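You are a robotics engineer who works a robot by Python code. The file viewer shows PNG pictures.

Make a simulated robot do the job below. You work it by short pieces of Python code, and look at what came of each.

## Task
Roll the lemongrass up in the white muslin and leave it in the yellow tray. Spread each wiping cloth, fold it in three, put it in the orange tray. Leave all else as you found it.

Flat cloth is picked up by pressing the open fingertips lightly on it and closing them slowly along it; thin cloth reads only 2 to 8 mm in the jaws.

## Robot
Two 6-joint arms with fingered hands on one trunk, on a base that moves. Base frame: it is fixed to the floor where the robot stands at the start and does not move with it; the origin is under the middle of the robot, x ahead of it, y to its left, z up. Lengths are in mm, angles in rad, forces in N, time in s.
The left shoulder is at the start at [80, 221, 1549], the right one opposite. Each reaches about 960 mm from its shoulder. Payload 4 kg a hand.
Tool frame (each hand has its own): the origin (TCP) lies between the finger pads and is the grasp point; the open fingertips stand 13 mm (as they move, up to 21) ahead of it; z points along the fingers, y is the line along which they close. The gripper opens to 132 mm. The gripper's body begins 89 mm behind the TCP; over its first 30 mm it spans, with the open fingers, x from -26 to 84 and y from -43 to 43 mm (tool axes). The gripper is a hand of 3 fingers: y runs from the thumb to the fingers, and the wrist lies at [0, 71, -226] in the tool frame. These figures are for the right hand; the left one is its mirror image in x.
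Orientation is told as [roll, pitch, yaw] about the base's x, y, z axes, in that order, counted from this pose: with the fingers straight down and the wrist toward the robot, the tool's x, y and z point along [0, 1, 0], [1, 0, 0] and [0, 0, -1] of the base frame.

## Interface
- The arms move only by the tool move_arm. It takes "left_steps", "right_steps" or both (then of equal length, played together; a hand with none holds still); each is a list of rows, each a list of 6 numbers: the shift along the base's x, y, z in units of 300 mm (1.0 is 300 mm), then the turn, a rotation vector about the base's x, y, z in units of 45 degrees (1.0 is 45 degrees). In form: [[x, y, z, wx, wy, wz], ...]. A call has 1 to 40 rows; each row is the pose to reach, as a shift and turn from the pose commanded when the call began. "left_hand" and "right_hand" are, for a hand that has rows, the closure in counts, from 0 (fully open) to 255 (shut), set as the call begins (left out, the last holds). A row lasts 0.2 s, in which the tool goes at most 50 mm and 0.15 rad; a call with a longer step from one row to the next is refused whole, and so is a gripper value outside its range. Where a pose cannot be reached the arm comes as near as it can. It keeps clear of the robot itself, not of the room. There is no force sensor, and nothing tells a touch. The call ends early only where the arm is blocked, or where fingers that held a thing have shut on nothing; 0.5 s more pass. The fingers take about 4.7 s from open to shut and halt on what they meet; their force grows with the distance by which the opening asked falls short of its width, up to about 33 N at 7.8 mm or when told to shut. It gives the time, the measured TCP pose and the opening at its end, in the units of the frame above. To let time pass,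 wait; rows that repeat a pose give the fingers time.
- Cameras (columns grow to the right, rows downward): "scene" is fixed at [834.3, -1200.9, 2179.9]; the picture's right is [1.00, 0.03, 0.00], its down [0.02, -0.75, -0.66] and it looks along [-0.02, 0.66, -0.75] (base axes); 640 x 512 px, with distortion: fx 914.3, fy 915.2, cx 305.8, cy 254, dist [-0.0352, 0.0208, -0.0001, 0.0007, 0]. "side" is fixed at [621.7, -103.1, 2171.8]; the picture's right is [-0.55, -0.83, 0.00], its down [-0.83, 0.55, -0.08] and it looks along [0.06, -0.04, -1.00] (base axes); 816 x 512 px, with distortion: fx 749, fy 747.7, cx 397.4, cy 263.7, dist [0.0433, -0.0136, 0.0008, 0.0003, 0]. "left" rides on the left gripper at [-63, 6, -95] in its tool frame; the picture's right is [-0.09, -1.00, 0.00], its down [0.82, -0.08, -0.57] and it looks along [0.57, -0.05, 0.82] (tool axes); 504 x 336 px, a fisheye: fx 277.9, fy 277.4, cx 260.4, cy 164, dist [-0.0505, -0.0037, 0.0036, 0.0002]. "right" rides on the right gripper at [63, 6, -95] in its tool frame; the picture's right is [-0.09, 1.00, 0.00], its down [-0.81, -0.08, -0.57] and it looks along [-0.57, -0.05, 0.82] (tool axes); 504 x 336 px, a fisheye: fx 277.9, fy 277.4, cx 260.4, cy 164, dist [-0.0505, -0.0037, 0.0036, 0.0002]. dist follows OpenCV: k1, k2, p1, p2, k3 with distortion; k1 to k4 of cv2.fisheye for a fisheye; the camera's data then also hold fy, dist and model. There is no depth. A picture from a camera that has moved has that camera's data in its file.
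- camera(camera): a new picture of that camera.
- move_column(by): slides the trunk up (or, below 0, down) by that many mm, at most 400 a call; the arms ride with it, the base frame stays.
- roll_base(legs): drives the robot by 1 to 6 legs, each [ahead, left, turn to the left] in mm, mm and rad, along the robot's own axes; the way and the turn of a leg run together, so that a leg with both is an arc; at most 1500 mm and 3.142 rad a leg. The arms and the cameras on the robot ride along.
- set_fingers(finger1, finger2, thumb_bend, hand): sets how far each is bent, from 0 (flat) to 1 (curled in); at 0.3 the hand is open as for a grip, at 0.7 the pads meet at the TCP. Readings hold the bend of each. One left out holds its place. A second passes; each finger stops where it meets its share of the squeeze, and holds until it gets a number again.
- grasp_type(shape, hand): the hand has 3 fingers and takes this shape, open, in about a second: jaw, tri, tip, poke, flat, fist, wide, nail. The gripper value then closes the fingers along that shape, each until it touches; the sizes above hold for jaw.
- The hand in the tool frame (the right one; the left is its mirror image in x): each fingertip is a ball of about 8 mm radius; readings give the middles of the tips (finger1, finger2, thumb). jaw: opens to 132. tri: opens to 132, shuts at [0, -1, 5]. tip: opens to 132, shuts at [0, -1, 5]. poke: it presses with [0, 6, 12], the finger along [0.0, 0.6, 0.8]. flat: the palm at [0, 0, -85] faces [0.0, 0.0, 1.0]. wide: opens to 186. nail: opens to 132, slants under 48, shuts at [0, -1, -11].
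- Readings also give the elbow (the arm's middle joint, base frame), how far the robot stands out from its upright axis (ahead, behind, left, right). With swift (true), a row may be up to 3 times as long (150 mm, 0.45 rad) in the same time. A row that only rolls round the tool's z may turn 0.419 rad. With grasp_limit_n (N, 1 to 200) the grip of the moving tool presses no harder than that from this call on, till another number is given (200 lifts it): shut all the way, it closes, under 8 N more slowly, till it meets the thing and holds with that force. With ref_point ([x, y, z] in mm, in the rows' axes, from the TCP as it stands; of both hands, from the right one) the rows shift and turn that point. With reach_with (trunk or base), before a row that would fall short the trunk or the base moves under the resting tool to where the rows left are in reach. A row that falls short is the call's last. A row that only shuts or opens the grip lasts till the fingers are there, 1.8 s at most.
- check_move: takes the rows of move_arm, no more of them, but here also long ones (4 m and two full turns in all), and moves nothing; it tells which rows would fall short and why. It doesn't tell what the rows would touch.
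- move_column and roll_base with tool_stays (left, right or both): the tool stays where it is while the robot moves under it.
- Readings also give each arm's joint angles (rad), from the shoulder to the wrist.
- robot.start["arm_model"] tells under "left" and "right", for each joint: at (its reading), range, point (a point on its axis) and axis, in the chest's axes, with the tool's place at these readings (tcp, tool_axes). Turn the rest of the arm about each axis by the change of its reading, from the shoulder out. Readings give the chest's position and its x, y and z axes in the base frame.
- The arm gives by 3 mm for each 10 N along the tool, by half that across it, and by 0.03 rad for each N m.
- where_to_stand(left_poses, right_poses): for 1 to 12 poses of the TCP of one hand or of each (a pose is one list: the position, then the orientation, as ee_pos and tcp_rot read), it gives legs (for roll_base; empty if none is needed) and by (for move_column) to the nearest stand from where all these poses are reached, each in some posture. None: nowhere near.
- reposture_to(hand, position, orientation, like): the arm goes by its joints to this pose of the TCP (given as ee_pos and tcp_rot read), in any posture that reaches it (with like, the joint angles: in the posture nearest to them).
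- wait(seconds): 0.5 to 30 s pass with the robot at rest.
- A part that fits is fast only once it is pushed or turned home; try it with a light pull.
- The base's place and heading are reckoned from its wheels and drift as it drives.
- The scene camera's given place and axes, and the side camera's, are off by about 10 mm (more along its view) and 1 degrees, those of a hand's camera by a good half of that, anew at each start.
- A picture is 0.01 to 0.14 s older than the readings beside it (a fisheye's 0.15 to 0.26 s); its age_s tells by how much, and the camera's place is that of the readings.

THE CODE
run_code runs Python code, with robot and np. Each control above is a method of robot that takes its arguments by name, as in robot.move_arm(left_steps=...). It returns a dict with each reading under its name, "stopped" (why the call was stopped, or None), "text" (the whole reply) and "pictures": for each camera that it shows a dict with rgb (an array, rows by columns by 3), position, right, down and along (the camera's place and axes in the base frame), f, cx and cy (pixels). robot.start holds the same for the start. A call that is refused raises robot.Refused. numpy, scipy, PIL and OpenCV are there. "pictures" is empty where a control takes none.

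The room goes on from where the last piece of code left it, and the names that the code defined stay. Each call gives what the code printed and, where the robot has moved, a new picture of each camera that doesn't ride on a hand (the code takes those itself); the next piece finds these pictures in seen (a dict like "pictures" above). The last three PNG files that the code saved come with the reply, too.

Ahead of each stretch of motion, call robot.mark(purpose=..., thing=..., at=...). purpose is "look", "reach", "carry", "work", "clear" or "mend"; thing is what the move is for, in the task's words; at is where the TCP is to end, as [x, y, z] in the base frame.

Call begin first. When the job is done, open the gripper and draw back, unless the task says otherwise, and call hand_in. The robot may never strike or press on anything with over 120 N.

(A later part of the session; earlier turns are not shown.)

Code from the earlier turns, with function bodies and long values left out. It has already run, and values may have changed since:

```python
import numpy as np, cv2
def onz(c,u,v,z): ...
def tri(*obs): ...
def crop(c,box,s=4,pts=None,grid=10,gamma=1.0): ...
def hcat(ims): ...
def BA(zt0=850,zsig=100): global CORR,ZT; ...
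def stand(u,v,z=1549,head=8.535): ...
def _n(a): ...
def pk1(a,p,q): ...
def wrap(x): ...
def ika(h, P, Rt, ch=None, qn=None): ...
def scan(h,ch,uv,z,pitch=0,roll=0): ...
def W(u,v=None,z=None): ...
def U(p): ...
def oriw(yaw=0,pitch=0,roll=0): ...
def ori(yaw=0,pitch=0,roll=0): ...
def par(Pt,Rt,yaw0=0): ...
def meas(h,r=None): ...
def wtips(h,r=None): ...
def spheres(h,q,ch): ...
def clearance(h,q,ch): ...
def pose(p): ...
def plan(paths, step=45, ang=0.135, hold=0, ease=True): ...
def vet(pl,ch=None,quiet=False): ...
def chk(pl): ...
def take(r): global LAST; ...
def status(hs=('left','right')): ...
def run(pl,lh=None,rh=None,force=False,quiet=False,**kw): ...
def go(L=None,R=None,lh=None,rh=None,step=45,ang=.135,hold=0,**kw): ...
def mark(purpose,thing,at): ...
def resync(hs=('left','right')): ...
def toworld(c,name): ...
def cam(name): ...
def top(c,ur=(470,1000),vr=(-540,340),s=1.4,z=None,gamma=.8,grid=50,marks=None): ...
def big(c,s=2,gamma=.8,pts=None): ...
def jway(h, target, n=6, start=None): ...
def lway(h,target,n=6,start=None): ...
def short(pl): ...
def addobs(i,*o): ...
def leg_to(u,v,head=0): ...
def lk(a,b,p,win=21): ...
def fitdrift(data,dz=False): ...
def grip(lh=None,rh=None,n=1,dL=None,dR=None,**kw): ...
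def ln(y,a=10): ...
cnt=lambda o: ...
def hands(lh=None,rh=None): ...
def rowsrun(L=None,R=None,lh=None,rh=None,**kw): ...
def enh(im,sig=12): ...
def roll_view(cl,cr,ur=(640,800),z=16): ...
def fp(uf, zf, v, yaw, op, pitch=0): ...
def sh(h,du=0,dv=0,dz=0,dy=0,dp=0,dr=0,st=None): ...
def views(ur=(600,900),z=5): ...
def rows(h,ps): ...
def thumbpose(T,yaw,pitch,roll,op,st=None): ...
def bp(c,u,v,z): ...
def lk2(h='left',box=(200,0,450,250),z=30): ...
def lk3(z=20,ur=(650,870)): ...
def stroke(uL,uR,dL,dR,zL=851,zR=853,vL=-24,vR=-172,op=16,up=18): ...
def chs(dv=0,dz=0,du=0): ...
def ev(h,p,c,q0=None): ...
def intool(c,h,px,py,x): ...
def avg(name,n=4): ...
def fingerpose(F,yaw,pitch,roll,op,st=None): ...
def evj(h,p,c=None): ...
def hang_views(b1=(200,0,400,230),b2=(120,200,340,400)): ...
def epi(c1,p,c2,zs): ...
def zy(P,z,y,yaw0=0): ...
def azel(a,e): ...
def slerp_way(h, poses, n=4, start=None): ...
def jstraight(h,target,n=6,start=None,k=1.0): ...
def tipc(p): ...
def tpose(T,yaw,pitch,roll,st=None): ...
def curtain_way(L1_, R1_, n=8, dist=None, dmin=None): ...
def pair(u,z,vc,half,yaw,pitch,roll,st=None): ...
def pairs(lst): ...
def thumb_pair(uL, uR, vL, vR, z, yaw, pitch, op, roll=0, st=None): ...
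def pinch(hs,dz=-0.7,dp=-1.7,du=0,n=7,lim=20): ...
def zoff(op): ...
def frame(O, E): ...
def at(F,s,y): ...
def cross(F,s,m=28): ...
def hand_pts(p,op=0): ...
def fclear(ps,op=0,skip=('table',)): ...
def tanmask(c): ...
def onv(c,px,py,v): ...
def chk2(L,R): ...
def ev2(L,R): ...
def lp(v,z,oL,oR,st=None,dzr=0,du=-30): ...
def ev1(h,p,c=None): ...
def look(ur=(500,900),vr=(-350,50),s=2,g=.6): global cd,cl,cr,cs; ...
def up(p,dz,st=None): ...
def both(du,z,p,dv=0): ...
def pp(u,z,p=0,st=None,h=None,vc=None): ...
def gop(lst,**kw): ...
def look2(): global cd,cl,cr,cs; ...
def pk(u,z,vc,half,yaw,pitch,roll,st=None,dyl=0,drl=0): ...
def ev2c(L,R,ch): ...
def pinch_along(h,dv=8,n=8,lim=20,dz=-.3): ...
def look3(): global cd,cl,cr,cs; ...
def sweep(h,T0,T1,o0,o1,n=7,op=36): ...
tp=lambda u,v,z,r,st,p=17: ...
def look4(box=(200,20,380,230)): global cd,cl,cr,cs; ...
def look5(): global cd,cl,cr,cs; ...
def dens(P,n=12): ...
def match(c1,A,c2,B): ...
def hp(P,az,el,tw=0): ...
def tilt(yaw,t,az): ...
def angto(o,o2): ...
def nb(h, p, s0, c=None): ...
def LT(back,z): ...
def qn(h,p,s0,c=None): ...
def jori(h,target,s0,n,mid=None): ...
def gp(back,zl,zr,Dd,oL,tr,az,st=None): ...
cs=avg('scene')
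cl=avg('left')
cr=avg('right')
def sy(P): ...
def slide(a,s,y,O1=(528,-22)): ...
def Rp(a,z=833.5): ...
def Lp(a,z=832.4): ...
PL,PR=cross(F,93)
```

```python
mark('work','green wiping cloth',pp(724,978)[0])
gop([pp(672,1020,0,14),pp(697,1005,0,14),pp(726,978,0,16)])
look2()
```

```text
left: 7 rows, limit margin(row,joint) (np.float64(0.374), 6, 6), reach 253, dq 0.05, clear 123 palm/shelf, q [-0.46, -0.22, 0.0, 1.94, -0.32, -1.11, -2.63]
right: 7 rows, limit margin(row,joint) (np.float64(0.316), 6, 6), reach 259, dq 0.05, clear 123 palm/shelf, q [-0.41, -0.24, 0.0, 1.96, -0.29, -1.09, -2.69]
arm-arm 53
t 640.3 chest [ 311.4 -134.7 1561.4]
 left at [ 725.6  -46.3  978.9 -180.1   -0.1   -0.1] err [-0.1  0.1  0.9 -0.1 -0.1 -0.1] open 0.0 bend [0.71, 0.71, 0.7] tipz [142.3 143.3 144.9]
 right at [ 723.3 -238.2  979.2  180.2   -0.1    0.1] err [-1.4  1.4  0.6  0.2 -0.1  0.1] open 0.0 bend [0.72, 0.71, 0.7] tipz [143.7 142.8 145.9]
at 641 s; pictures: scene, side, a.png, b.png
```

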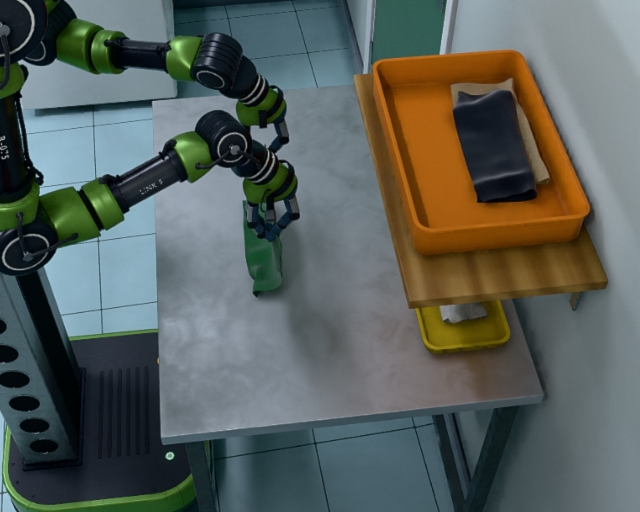

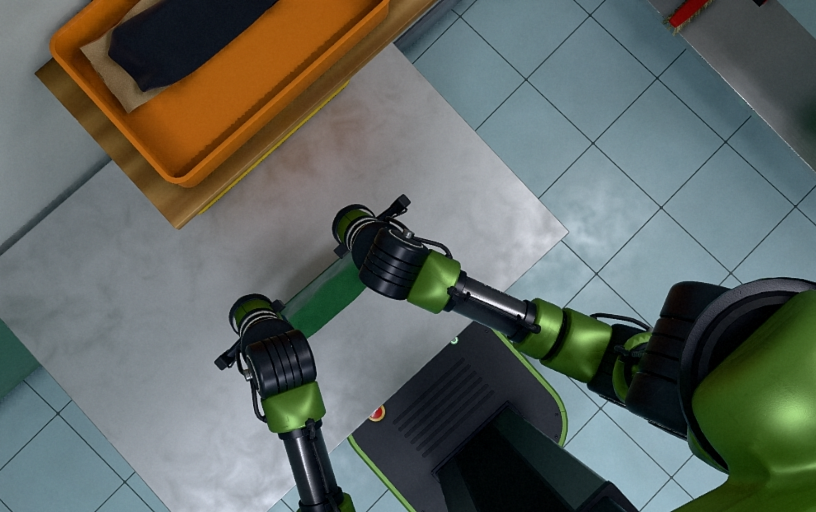

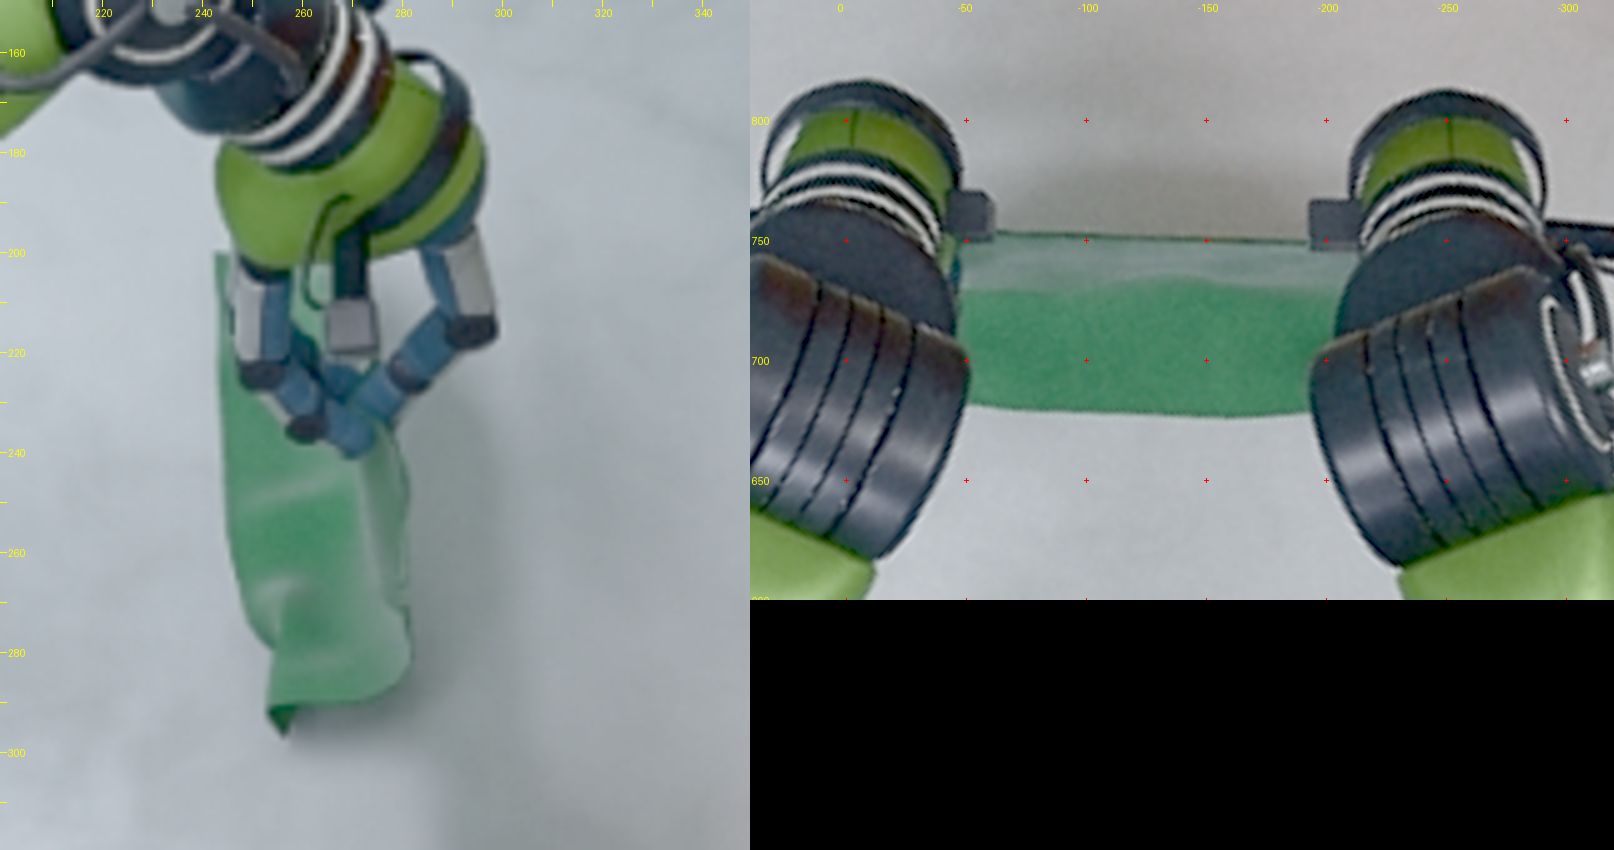

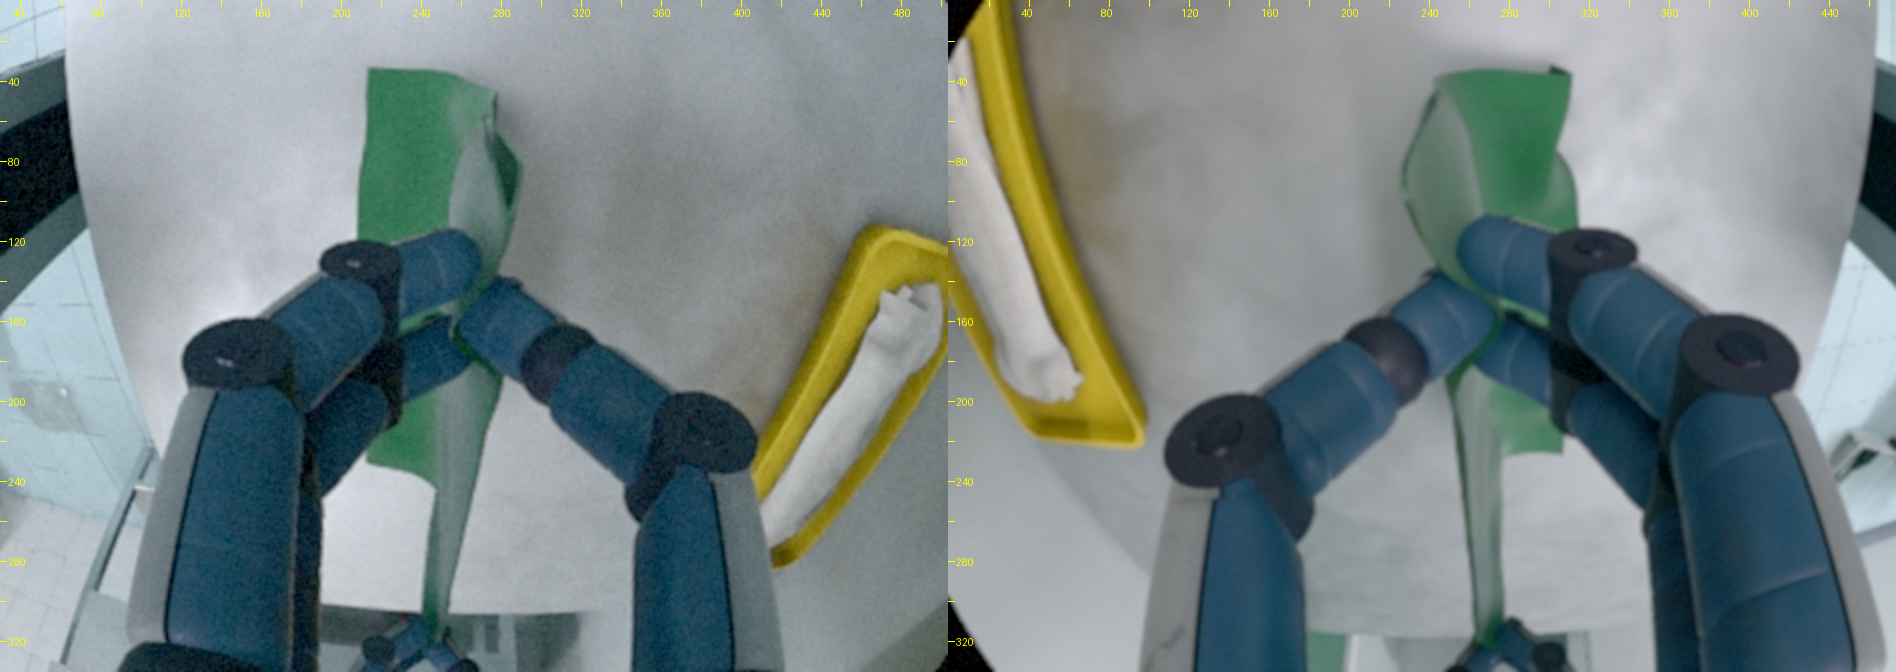

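```python
mark('work','green wiping cloth',pp(779,936)[0])
gop([pp(756,964,0,16),pp(776,948,0,14),pp(779,936,0,12)])
look2()
for c,n in ((cl,'l'),(cr,'r')): print(n,c['position'])
```

```text
left: 5 rows, limit margin(row,joint) (np.float64(0.333), 3, 6), reach 191, dq 0.05, clear 89 palm/shelf, q [-0.39, -0.09, 0.0, 1.7, -0.3, -0.98, -2.66]
right: 5 rows, limit margin(row,joint) (np.float64(0.277), 3, 6), reach 195, dq 0.05, clear 90 palm/shelf, q [-0.35, -0.11, 0.0, 1.72, -0.27, -0.96, -2.72]
arm-arm 52
t 642.2 chest [ 312.2 -134.7 1561.4]
 left at [ 778.8  -46.4  936.9 -180.1   -0.1   -0.1] err [ 0.1  0.   0.9 -0.1 -0.1 -0.1] open 0.0 bend [0.71, 0.71, 0.7] tipz [100.3 101.3 102.9]
 right at [ 776.4 -238.4  937.8  180.2   -0.2    0.1] err [-1.3  1.2  1.2  0.2 -0.2  0.1] open 0.0 bend [0.72, 0.71, 0.7] tipz [102.3 101.4 104.5]
l [ 771.1   21.3 1037.2]
r [ 771.8 -302.1 1030.7]
at 642 s; pictures: scene, side, a.png, b.png
```

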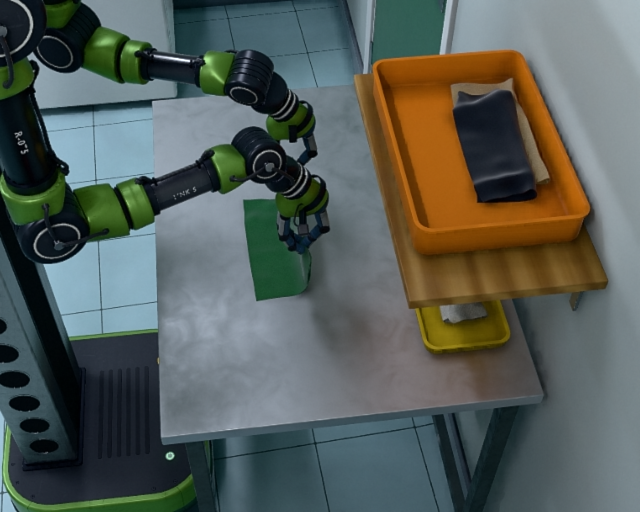

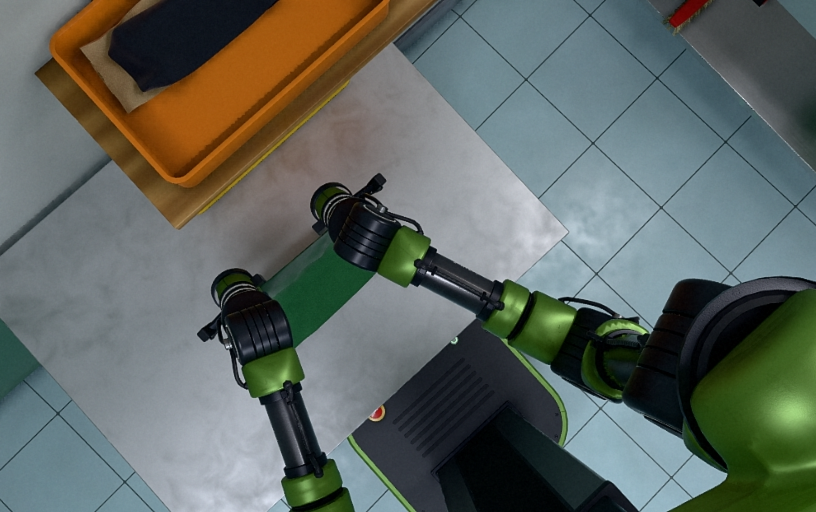

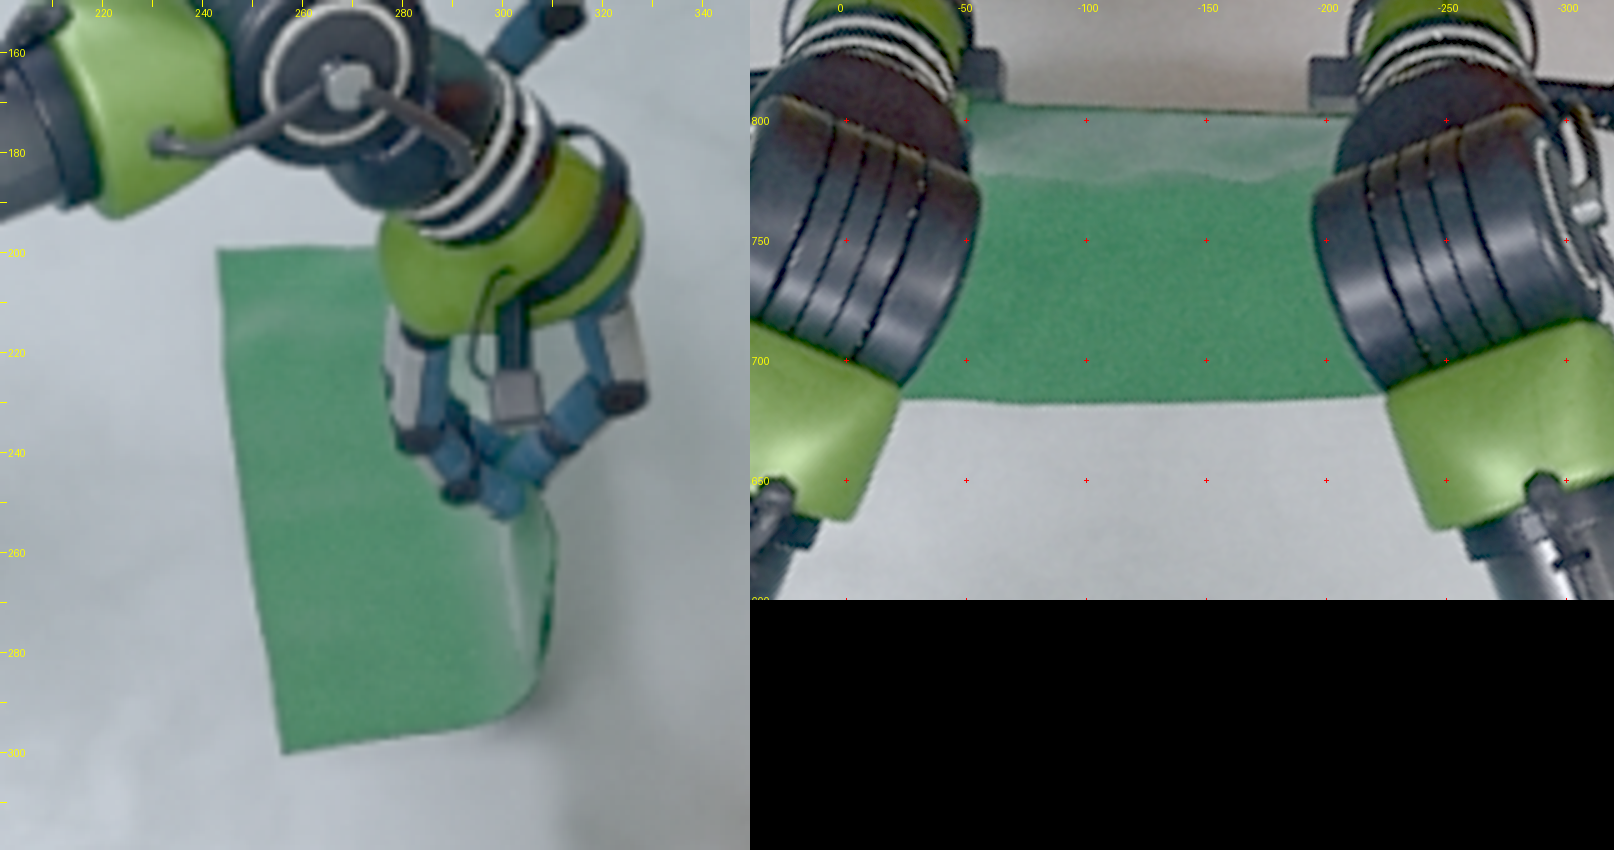

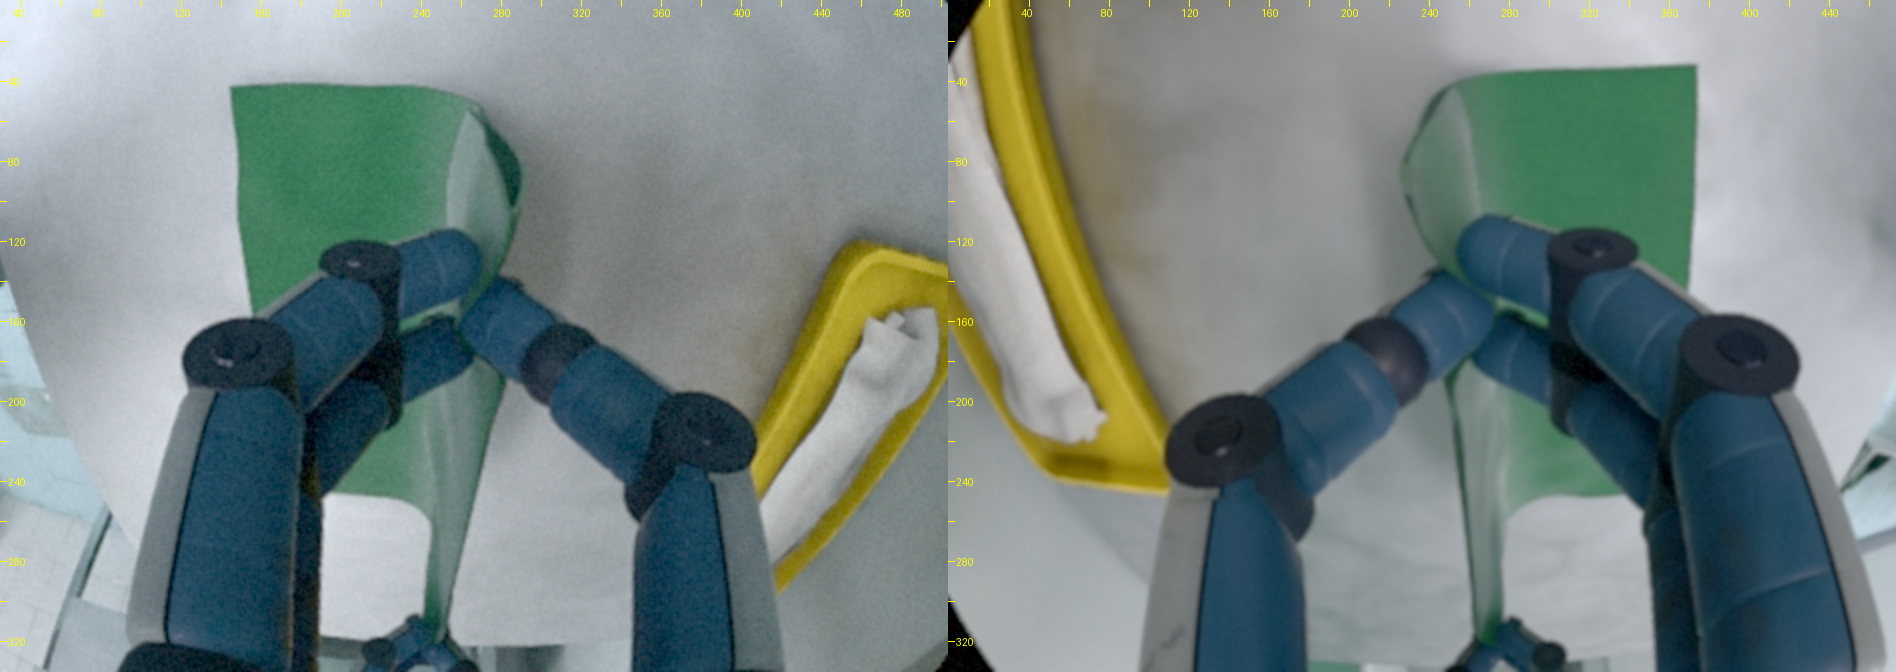

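```python
D=22
mark('work','green wiping cloth',pp(679+D,848,22)[0])
gop([pp(757+D,921,0,10),pp(748+D,904,2,12),pp(714+D,871,12,16),pp(679+D,848,22,13)])
look2()
```

```text
left: 10 rows, limit margin(row,joint) (np.float64(0.352), 0, 6), reach 150, dq 0.19, clear 88 palm/table, q [-0.68, -0.35, 0.0, 1.53, -1.27, -0.63, -1.57]
right: 10 rows, limit margin(row,joint) (np.float64(0.294), 0, 6), reach 154, dq 0.21, clear 88 palm/table, q [-0.62, -0.37, 0.0, 1.54, -1.28, -0.56, -1.59]
arm-arm 52
t 644.8 chest [ 310.2 -134.8 1561.4]
 left at [ 700.   -46.6  848.5 -180.3   21.7   -0.3] err [-0.7 -0.2  0.5 -0.3 -0.3 -0.3] open 0.0 bend [0.71, 0.71, 0.7] tipz [10.5 12.  17.5]
 right at [ 697.5 -238.4  849.6  180.    22.2   -0.1] err [-2.2  1.2  1.  -0.   0.2 -0.1] open 0.0 bend [0.71, 0.71, 0.7] tipz [13.4 12.1 18. ]
at 645 s; pictures: scene, side, a.png, b.png
```

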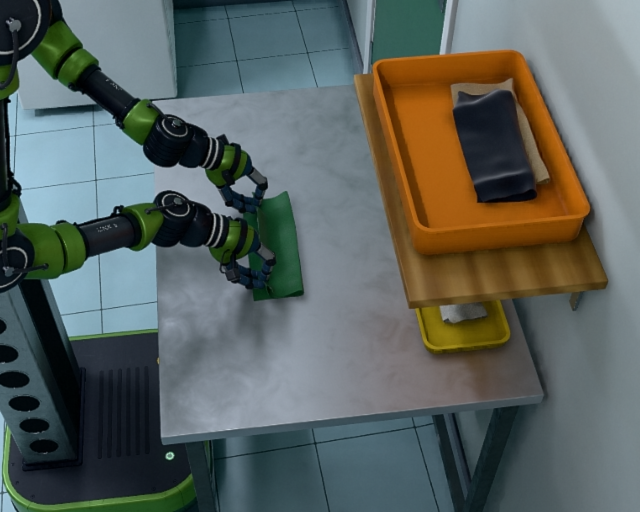

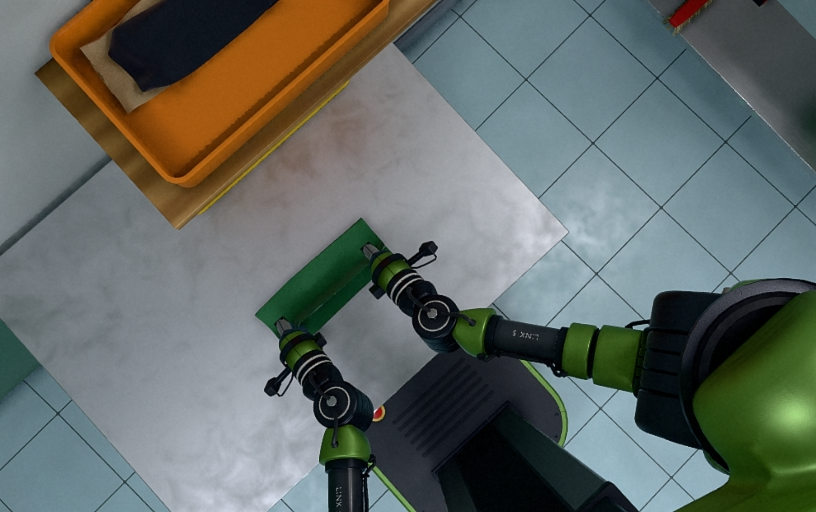

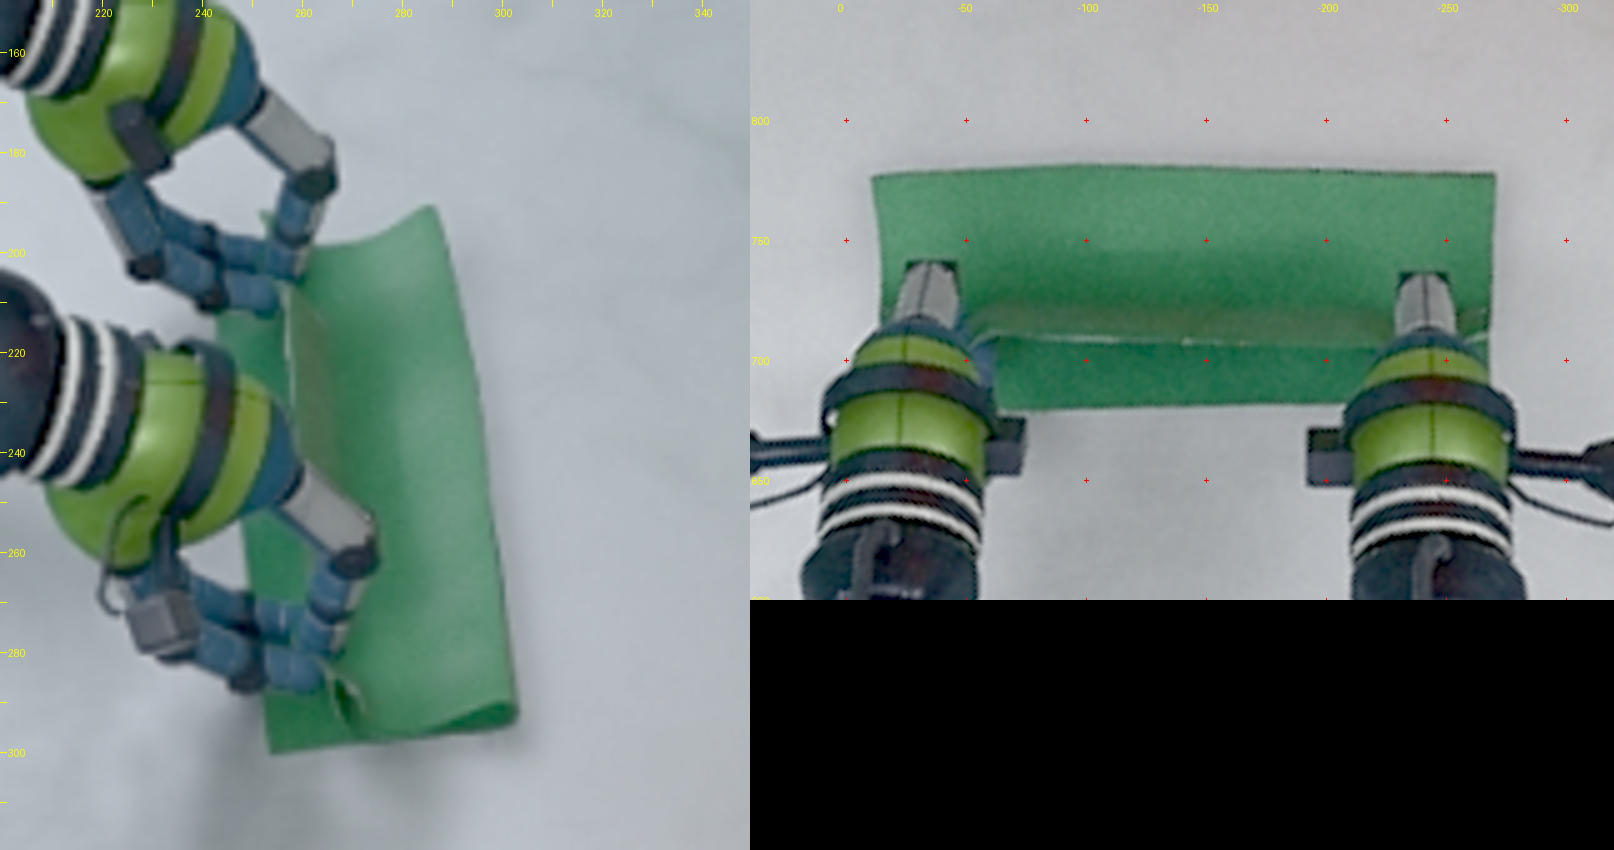

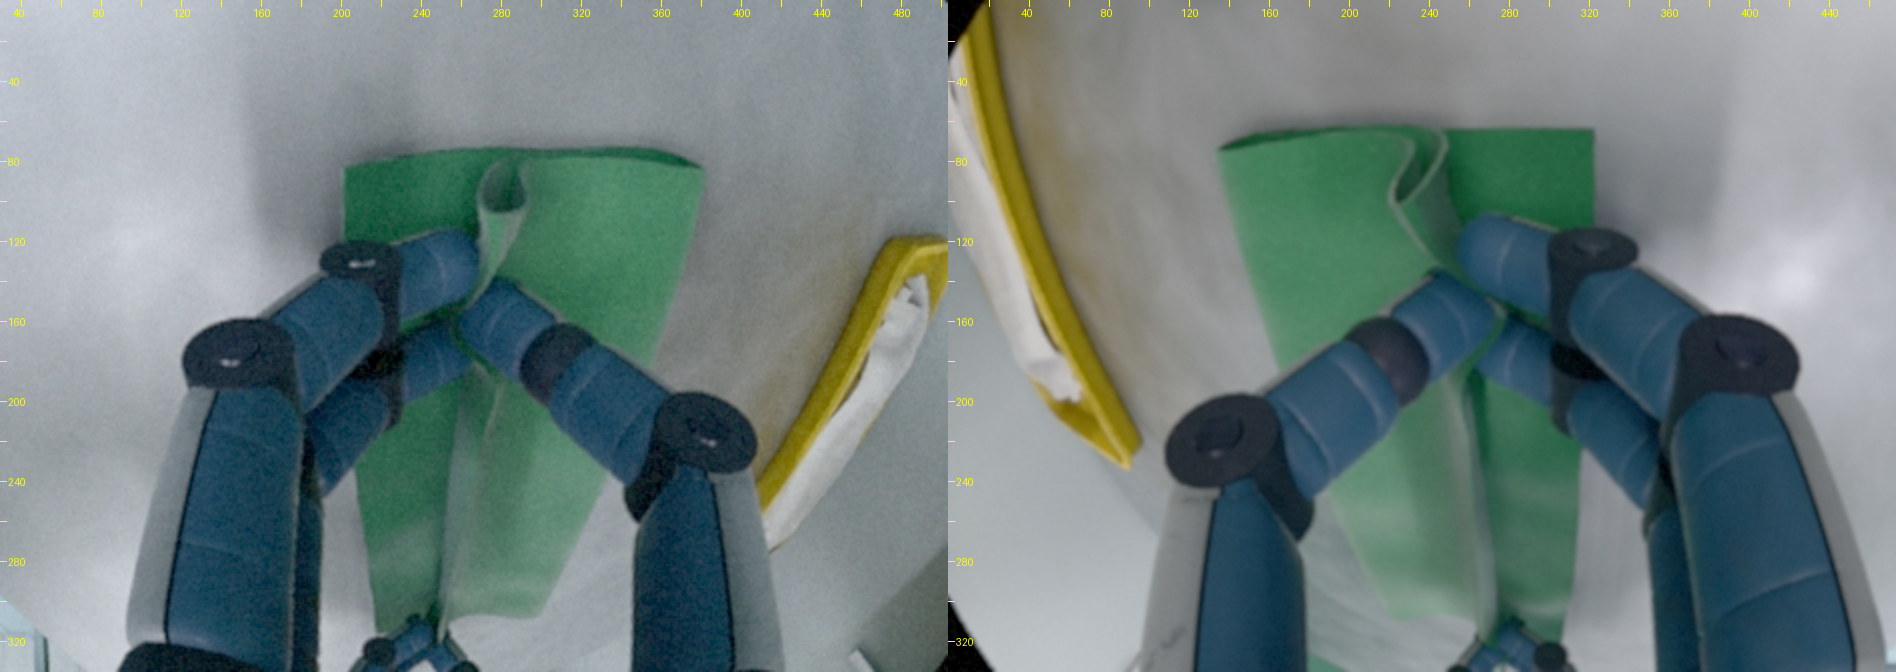

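```python
D=21
mark('clear','green wiping cloth',pp(661+D,848,14)[0])
gop([pp(670+D,847.5,18,3.2),pp(661+D,848,14,3.2)],lh=cnt(36),rh=cnt(36))
look2()
```

```text
left: 6 rows, limit margin(row,joint) (np.float64(0.8), 5, 1), reach 151, dq 0.05, clear 88 palm/table, q [-0.66, -0.35, 0.0, 1.59, -0.95, -0.65, -1.87]
right: 6 rows, limit margin(row,joint) (np.float64(0.775), 4, 1), reach 156, dq 0.06, clear 89 palm/table, q [-0.59, -0.38, 0.0, 1.61, -0.93, -0.59, -1.92]
arm-arm 81
t 646.7 chest [ 310.5 -134.7 1561.4]
 left at [ 681.1  -46.4  848.3 -180.1   13.8   -0.4] err [-0.6  0.   0.3 -0.1 -0.2 -0.4] open 38.6 bend [0.59, 0.59, 0.58] tipz [ 6.9  7.4 21.6]
 right at [ 678.9 -238.3  849.6  179.8   14.2    0.2] err [-1.8  1.3  1.  -0.2  0.2  0.2] open 37.5 bend [0.59, 0.59, 0.58] tipz [ 8.2  9.4 22.8]
at 647 s; pictures: scene, side, a.png, b.png
```

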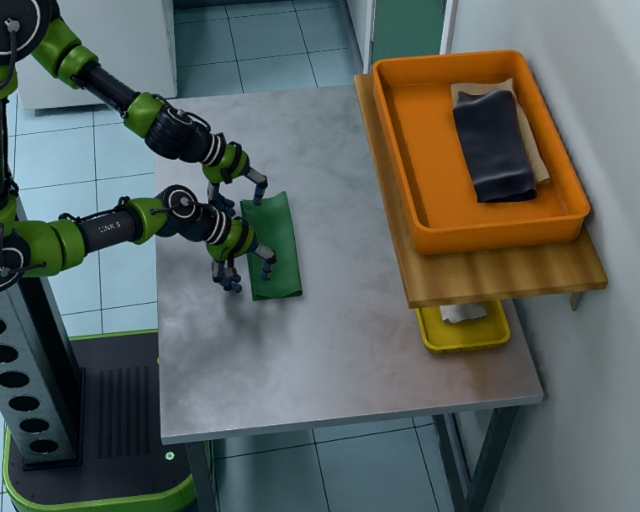

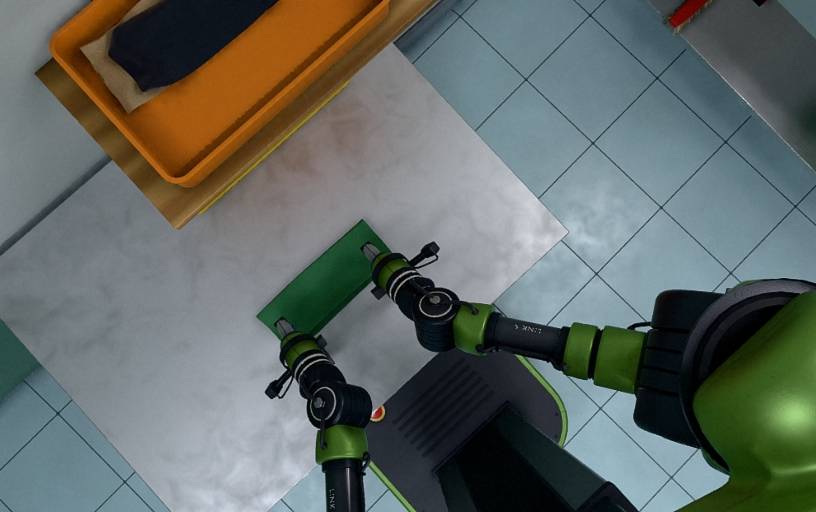

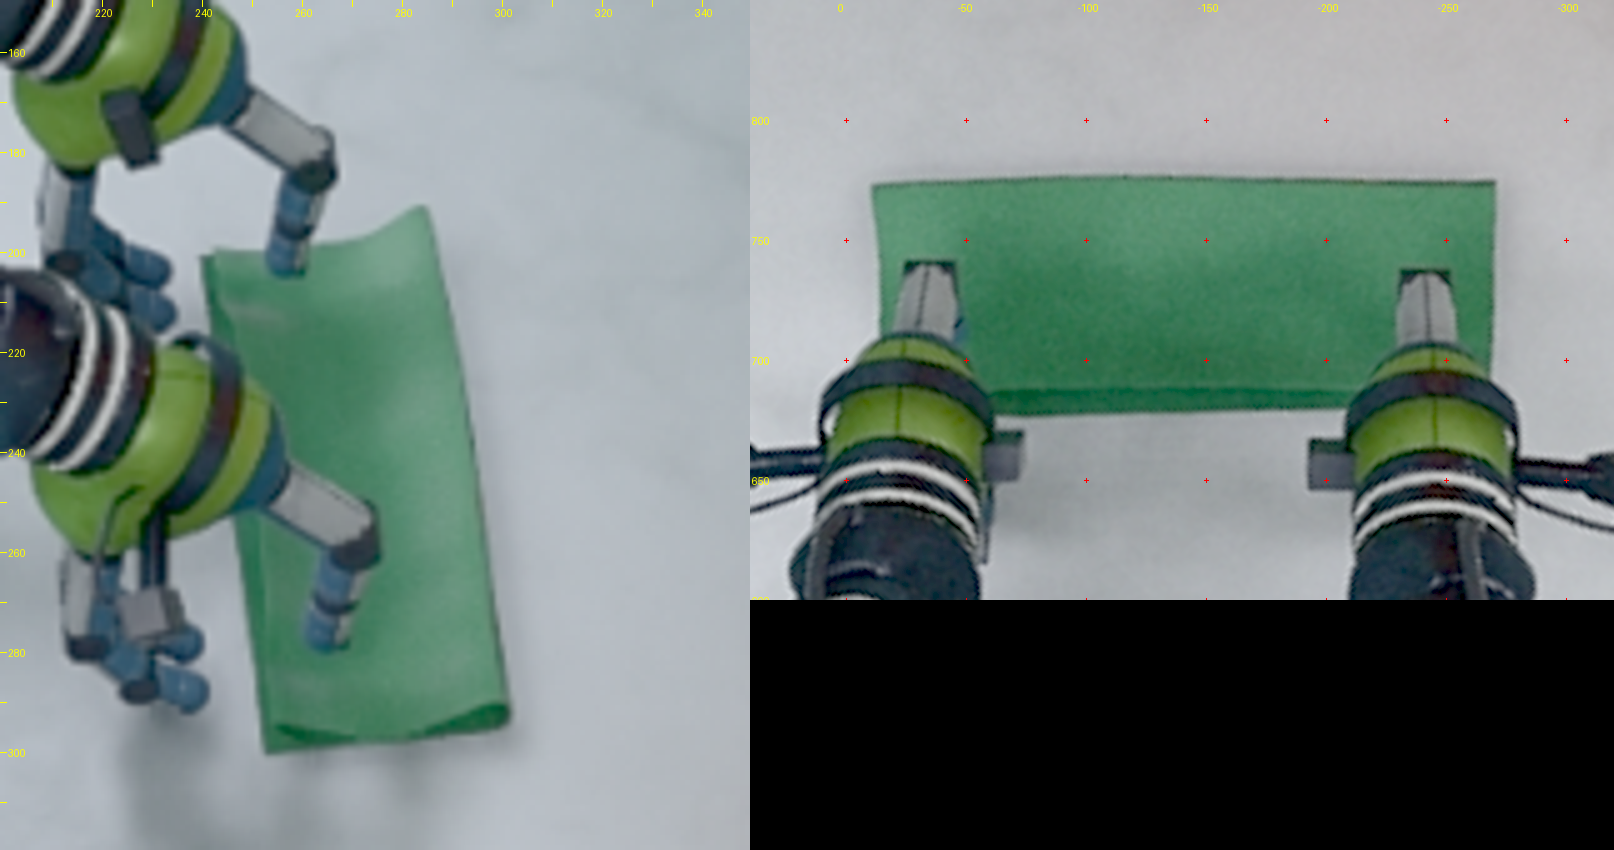

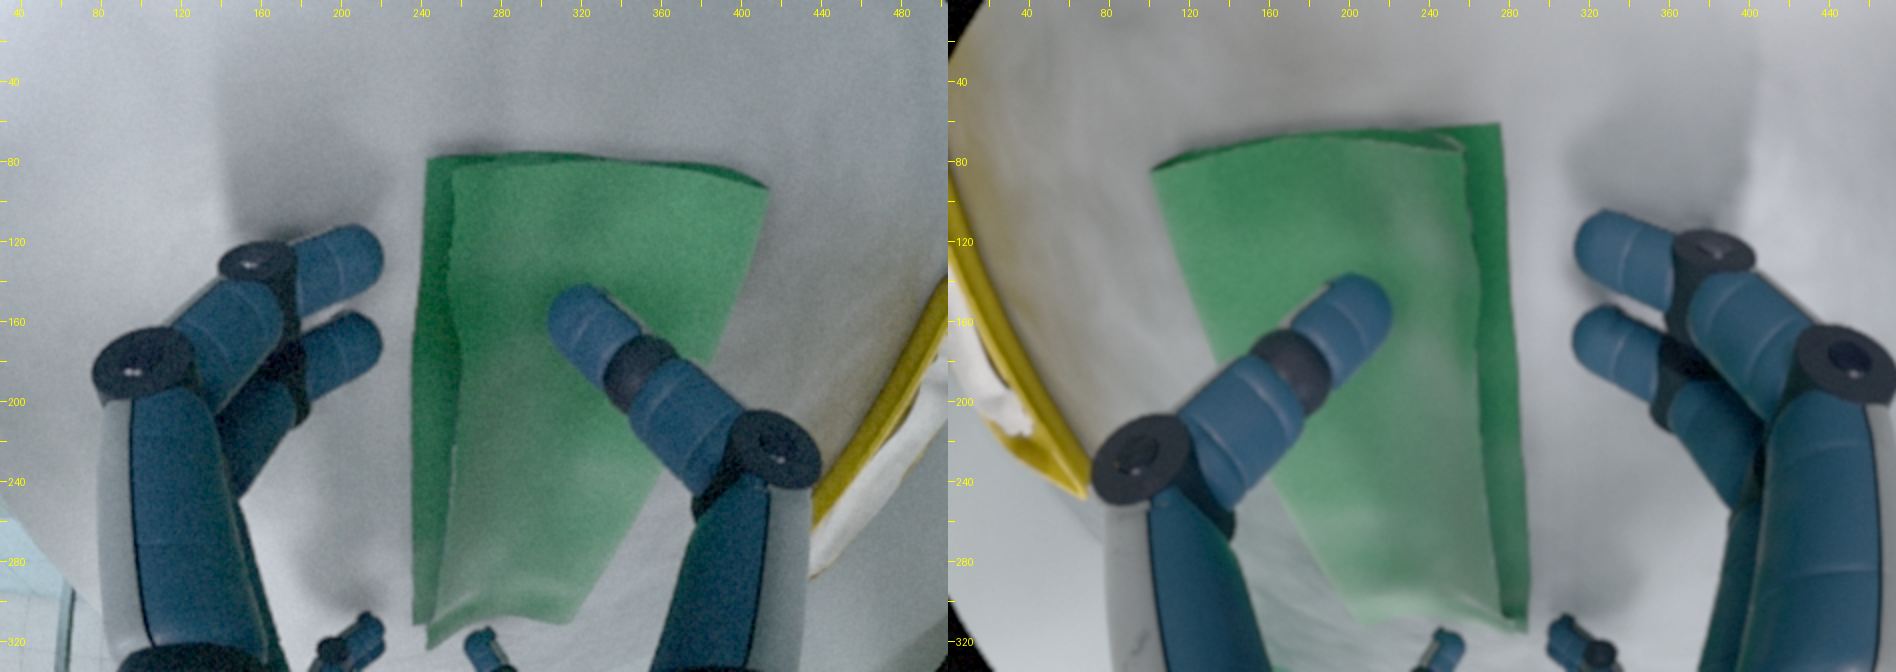

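```python
print('left end',[np.round(onz(cl,*p,ZT+3)[:2]) for p in ((243,78),(300,76),(300,81),(340,82))],'right end',[np.round(onz(cr,*p,ZT+3)[:2]) for p in ((275,61),(200,64),(170,66))])
OPN=46
UC=729.5
PR=np.array([UC-1,-226,834.4,90,0,.8]);HL=np.array([UC,-58,872,-90,4,-30])
wr=[(678,-240,866,176,12,0,20),(695,-238,882,148,7,0),(718,-230,872,108,2,.5),tuple(up(PR,16)[:6])+(25,)]
wl=[(680,-45,866,-177,12,-2,20),(695,-45,888,-150,9,-14),(718,-52,884,-110,6,-26),tuple(HL)+(25,)]
pl=plan({'left':wl,'right':wr});vet(pl);print(short(pl))
print(thumbpose((UC,-257.5,ZT+8),90,0,.8,OPN))
for h in pl: print(h,np.round([hand_pts(p,OPN)[:,2].min()-ZT if isinstance(hand_pts(p,OPN),np.ndarray) else 0 for p in pl[h]]))
print(type(hand_pts(PR,OPN)))
```

```text
left end [array([675., -18.]), array([703., -16.]), array([704., -19.]), array([726., -18.])] right end [array([ 678., -273.]), array([ 714., -273.]), array([ 732., -273.])]
left: 14 rows, limit margin(row,joint) (np.float64(0.578), 13, 5), reach 149, dq 0.07, clear 104 palm/table, q [-0.28, -0.09, 0.0, 1.52, -0.19, -1.43, -1.24]
right: 14 rows, limit margin(row,joint) (np.float64(0.307), 13, 5), reach 95, dq 0.12, clear 98 palm/table, q [-0.52, 0.09, 0.0, 1.25, -0.58, -1.7, -1.02]
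arm-arm 20
False
(np.float64(729.5), np.float64(-225.81592467423076), np.float64(834.8121116289617), 90, 0, 0.8)
left [32. 42. 49. 54. 57. 59. 58. 55. 52. 49. 46. 42. 36. 30.]
right [33. 41. 46. 49. 51. 51. 51. 50. 49. 47. 45. 41. 32. 23.]
<class 'numpy.ndarray'>
at 647 s; pictures: scene, side
```

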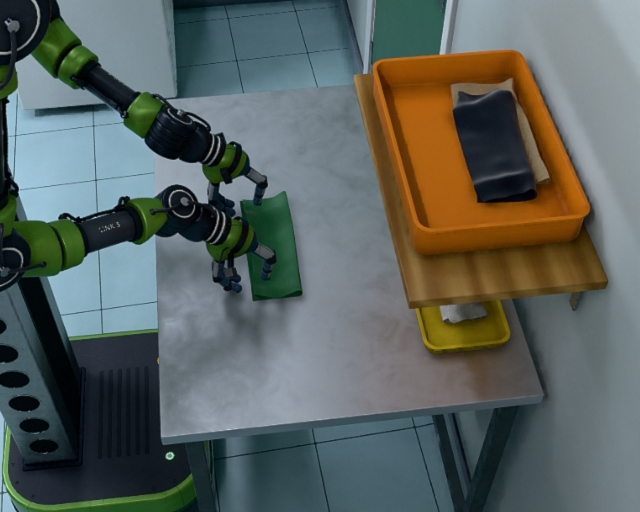

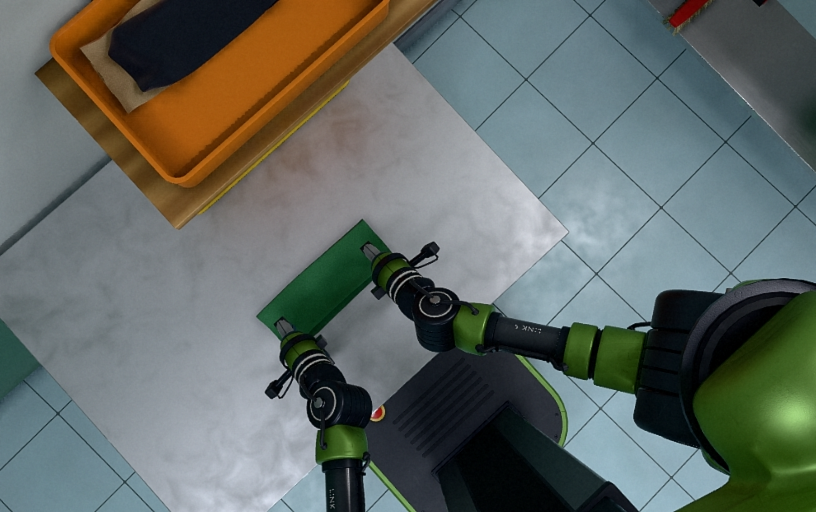

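```python
HL=np.array([UC,-57,872,-90,4,-32])
wl=[(680,-45,866,-177,12,-2,20),(695,-45,888,-150,9,-15),(718,-51,886,-110,6,-28),(727,-56,876,-93,4,-31.5,25),tuple(HL)+(25,)]
wr=[(678,-240,866,176,12,0,20),(695,-238,882,148,7,0),(718,-230,872,108,2,.5),tuple(up(PR,14)[:6])+(25,),tuple(PR)+(6,)]
pl=plan({'left':wl,'right':wr});assert not short(pl)
mark('reach','green wiping cloth',PR)
run(pl,lh=cnt(OPN),rh=cnt(OPN))
look2()
```

```text
left: 14 rows, limit margin(row,joint) (np.float64(0.599), 13, 5), reach 149, dq 0.07, clear 102 palm/table, q [-0.25, -0.09, 0.0, 1.52, -0.15, -1.41, -1.27]
right: 14 rows, limit margin(row,joint) (np.float64(0.303), 12, 5), reach 82, dq 0.12, clear 82 palm/table, q [-0.52, 0.11, 0.0, 1.18, -0.58, -1.65, -0.99]
arm-arm 28
t 650.8 chest [ 311.4 -134.2 1561.4]
 left at [728.8 -56.7 872.6 -90.    4.  -32.2] err [-0.7  0.3  0.6  0.   0.  -0.2] open 47.8 bend [0.56, 0.56, 0.56] tipz [54.3 56.9 22. ]
 right at [ 727.2 -224.6  837.5   90.1   -0.2    0.4] err [-1.3  1.4  3.1  0.1 -0.2 -0.4] open 46.0 bend [0.56, 0.56, 0.56] tipz [2.5 2.1 3.5]
at 651 s; pictures: scene, side, a.png, b.png
```

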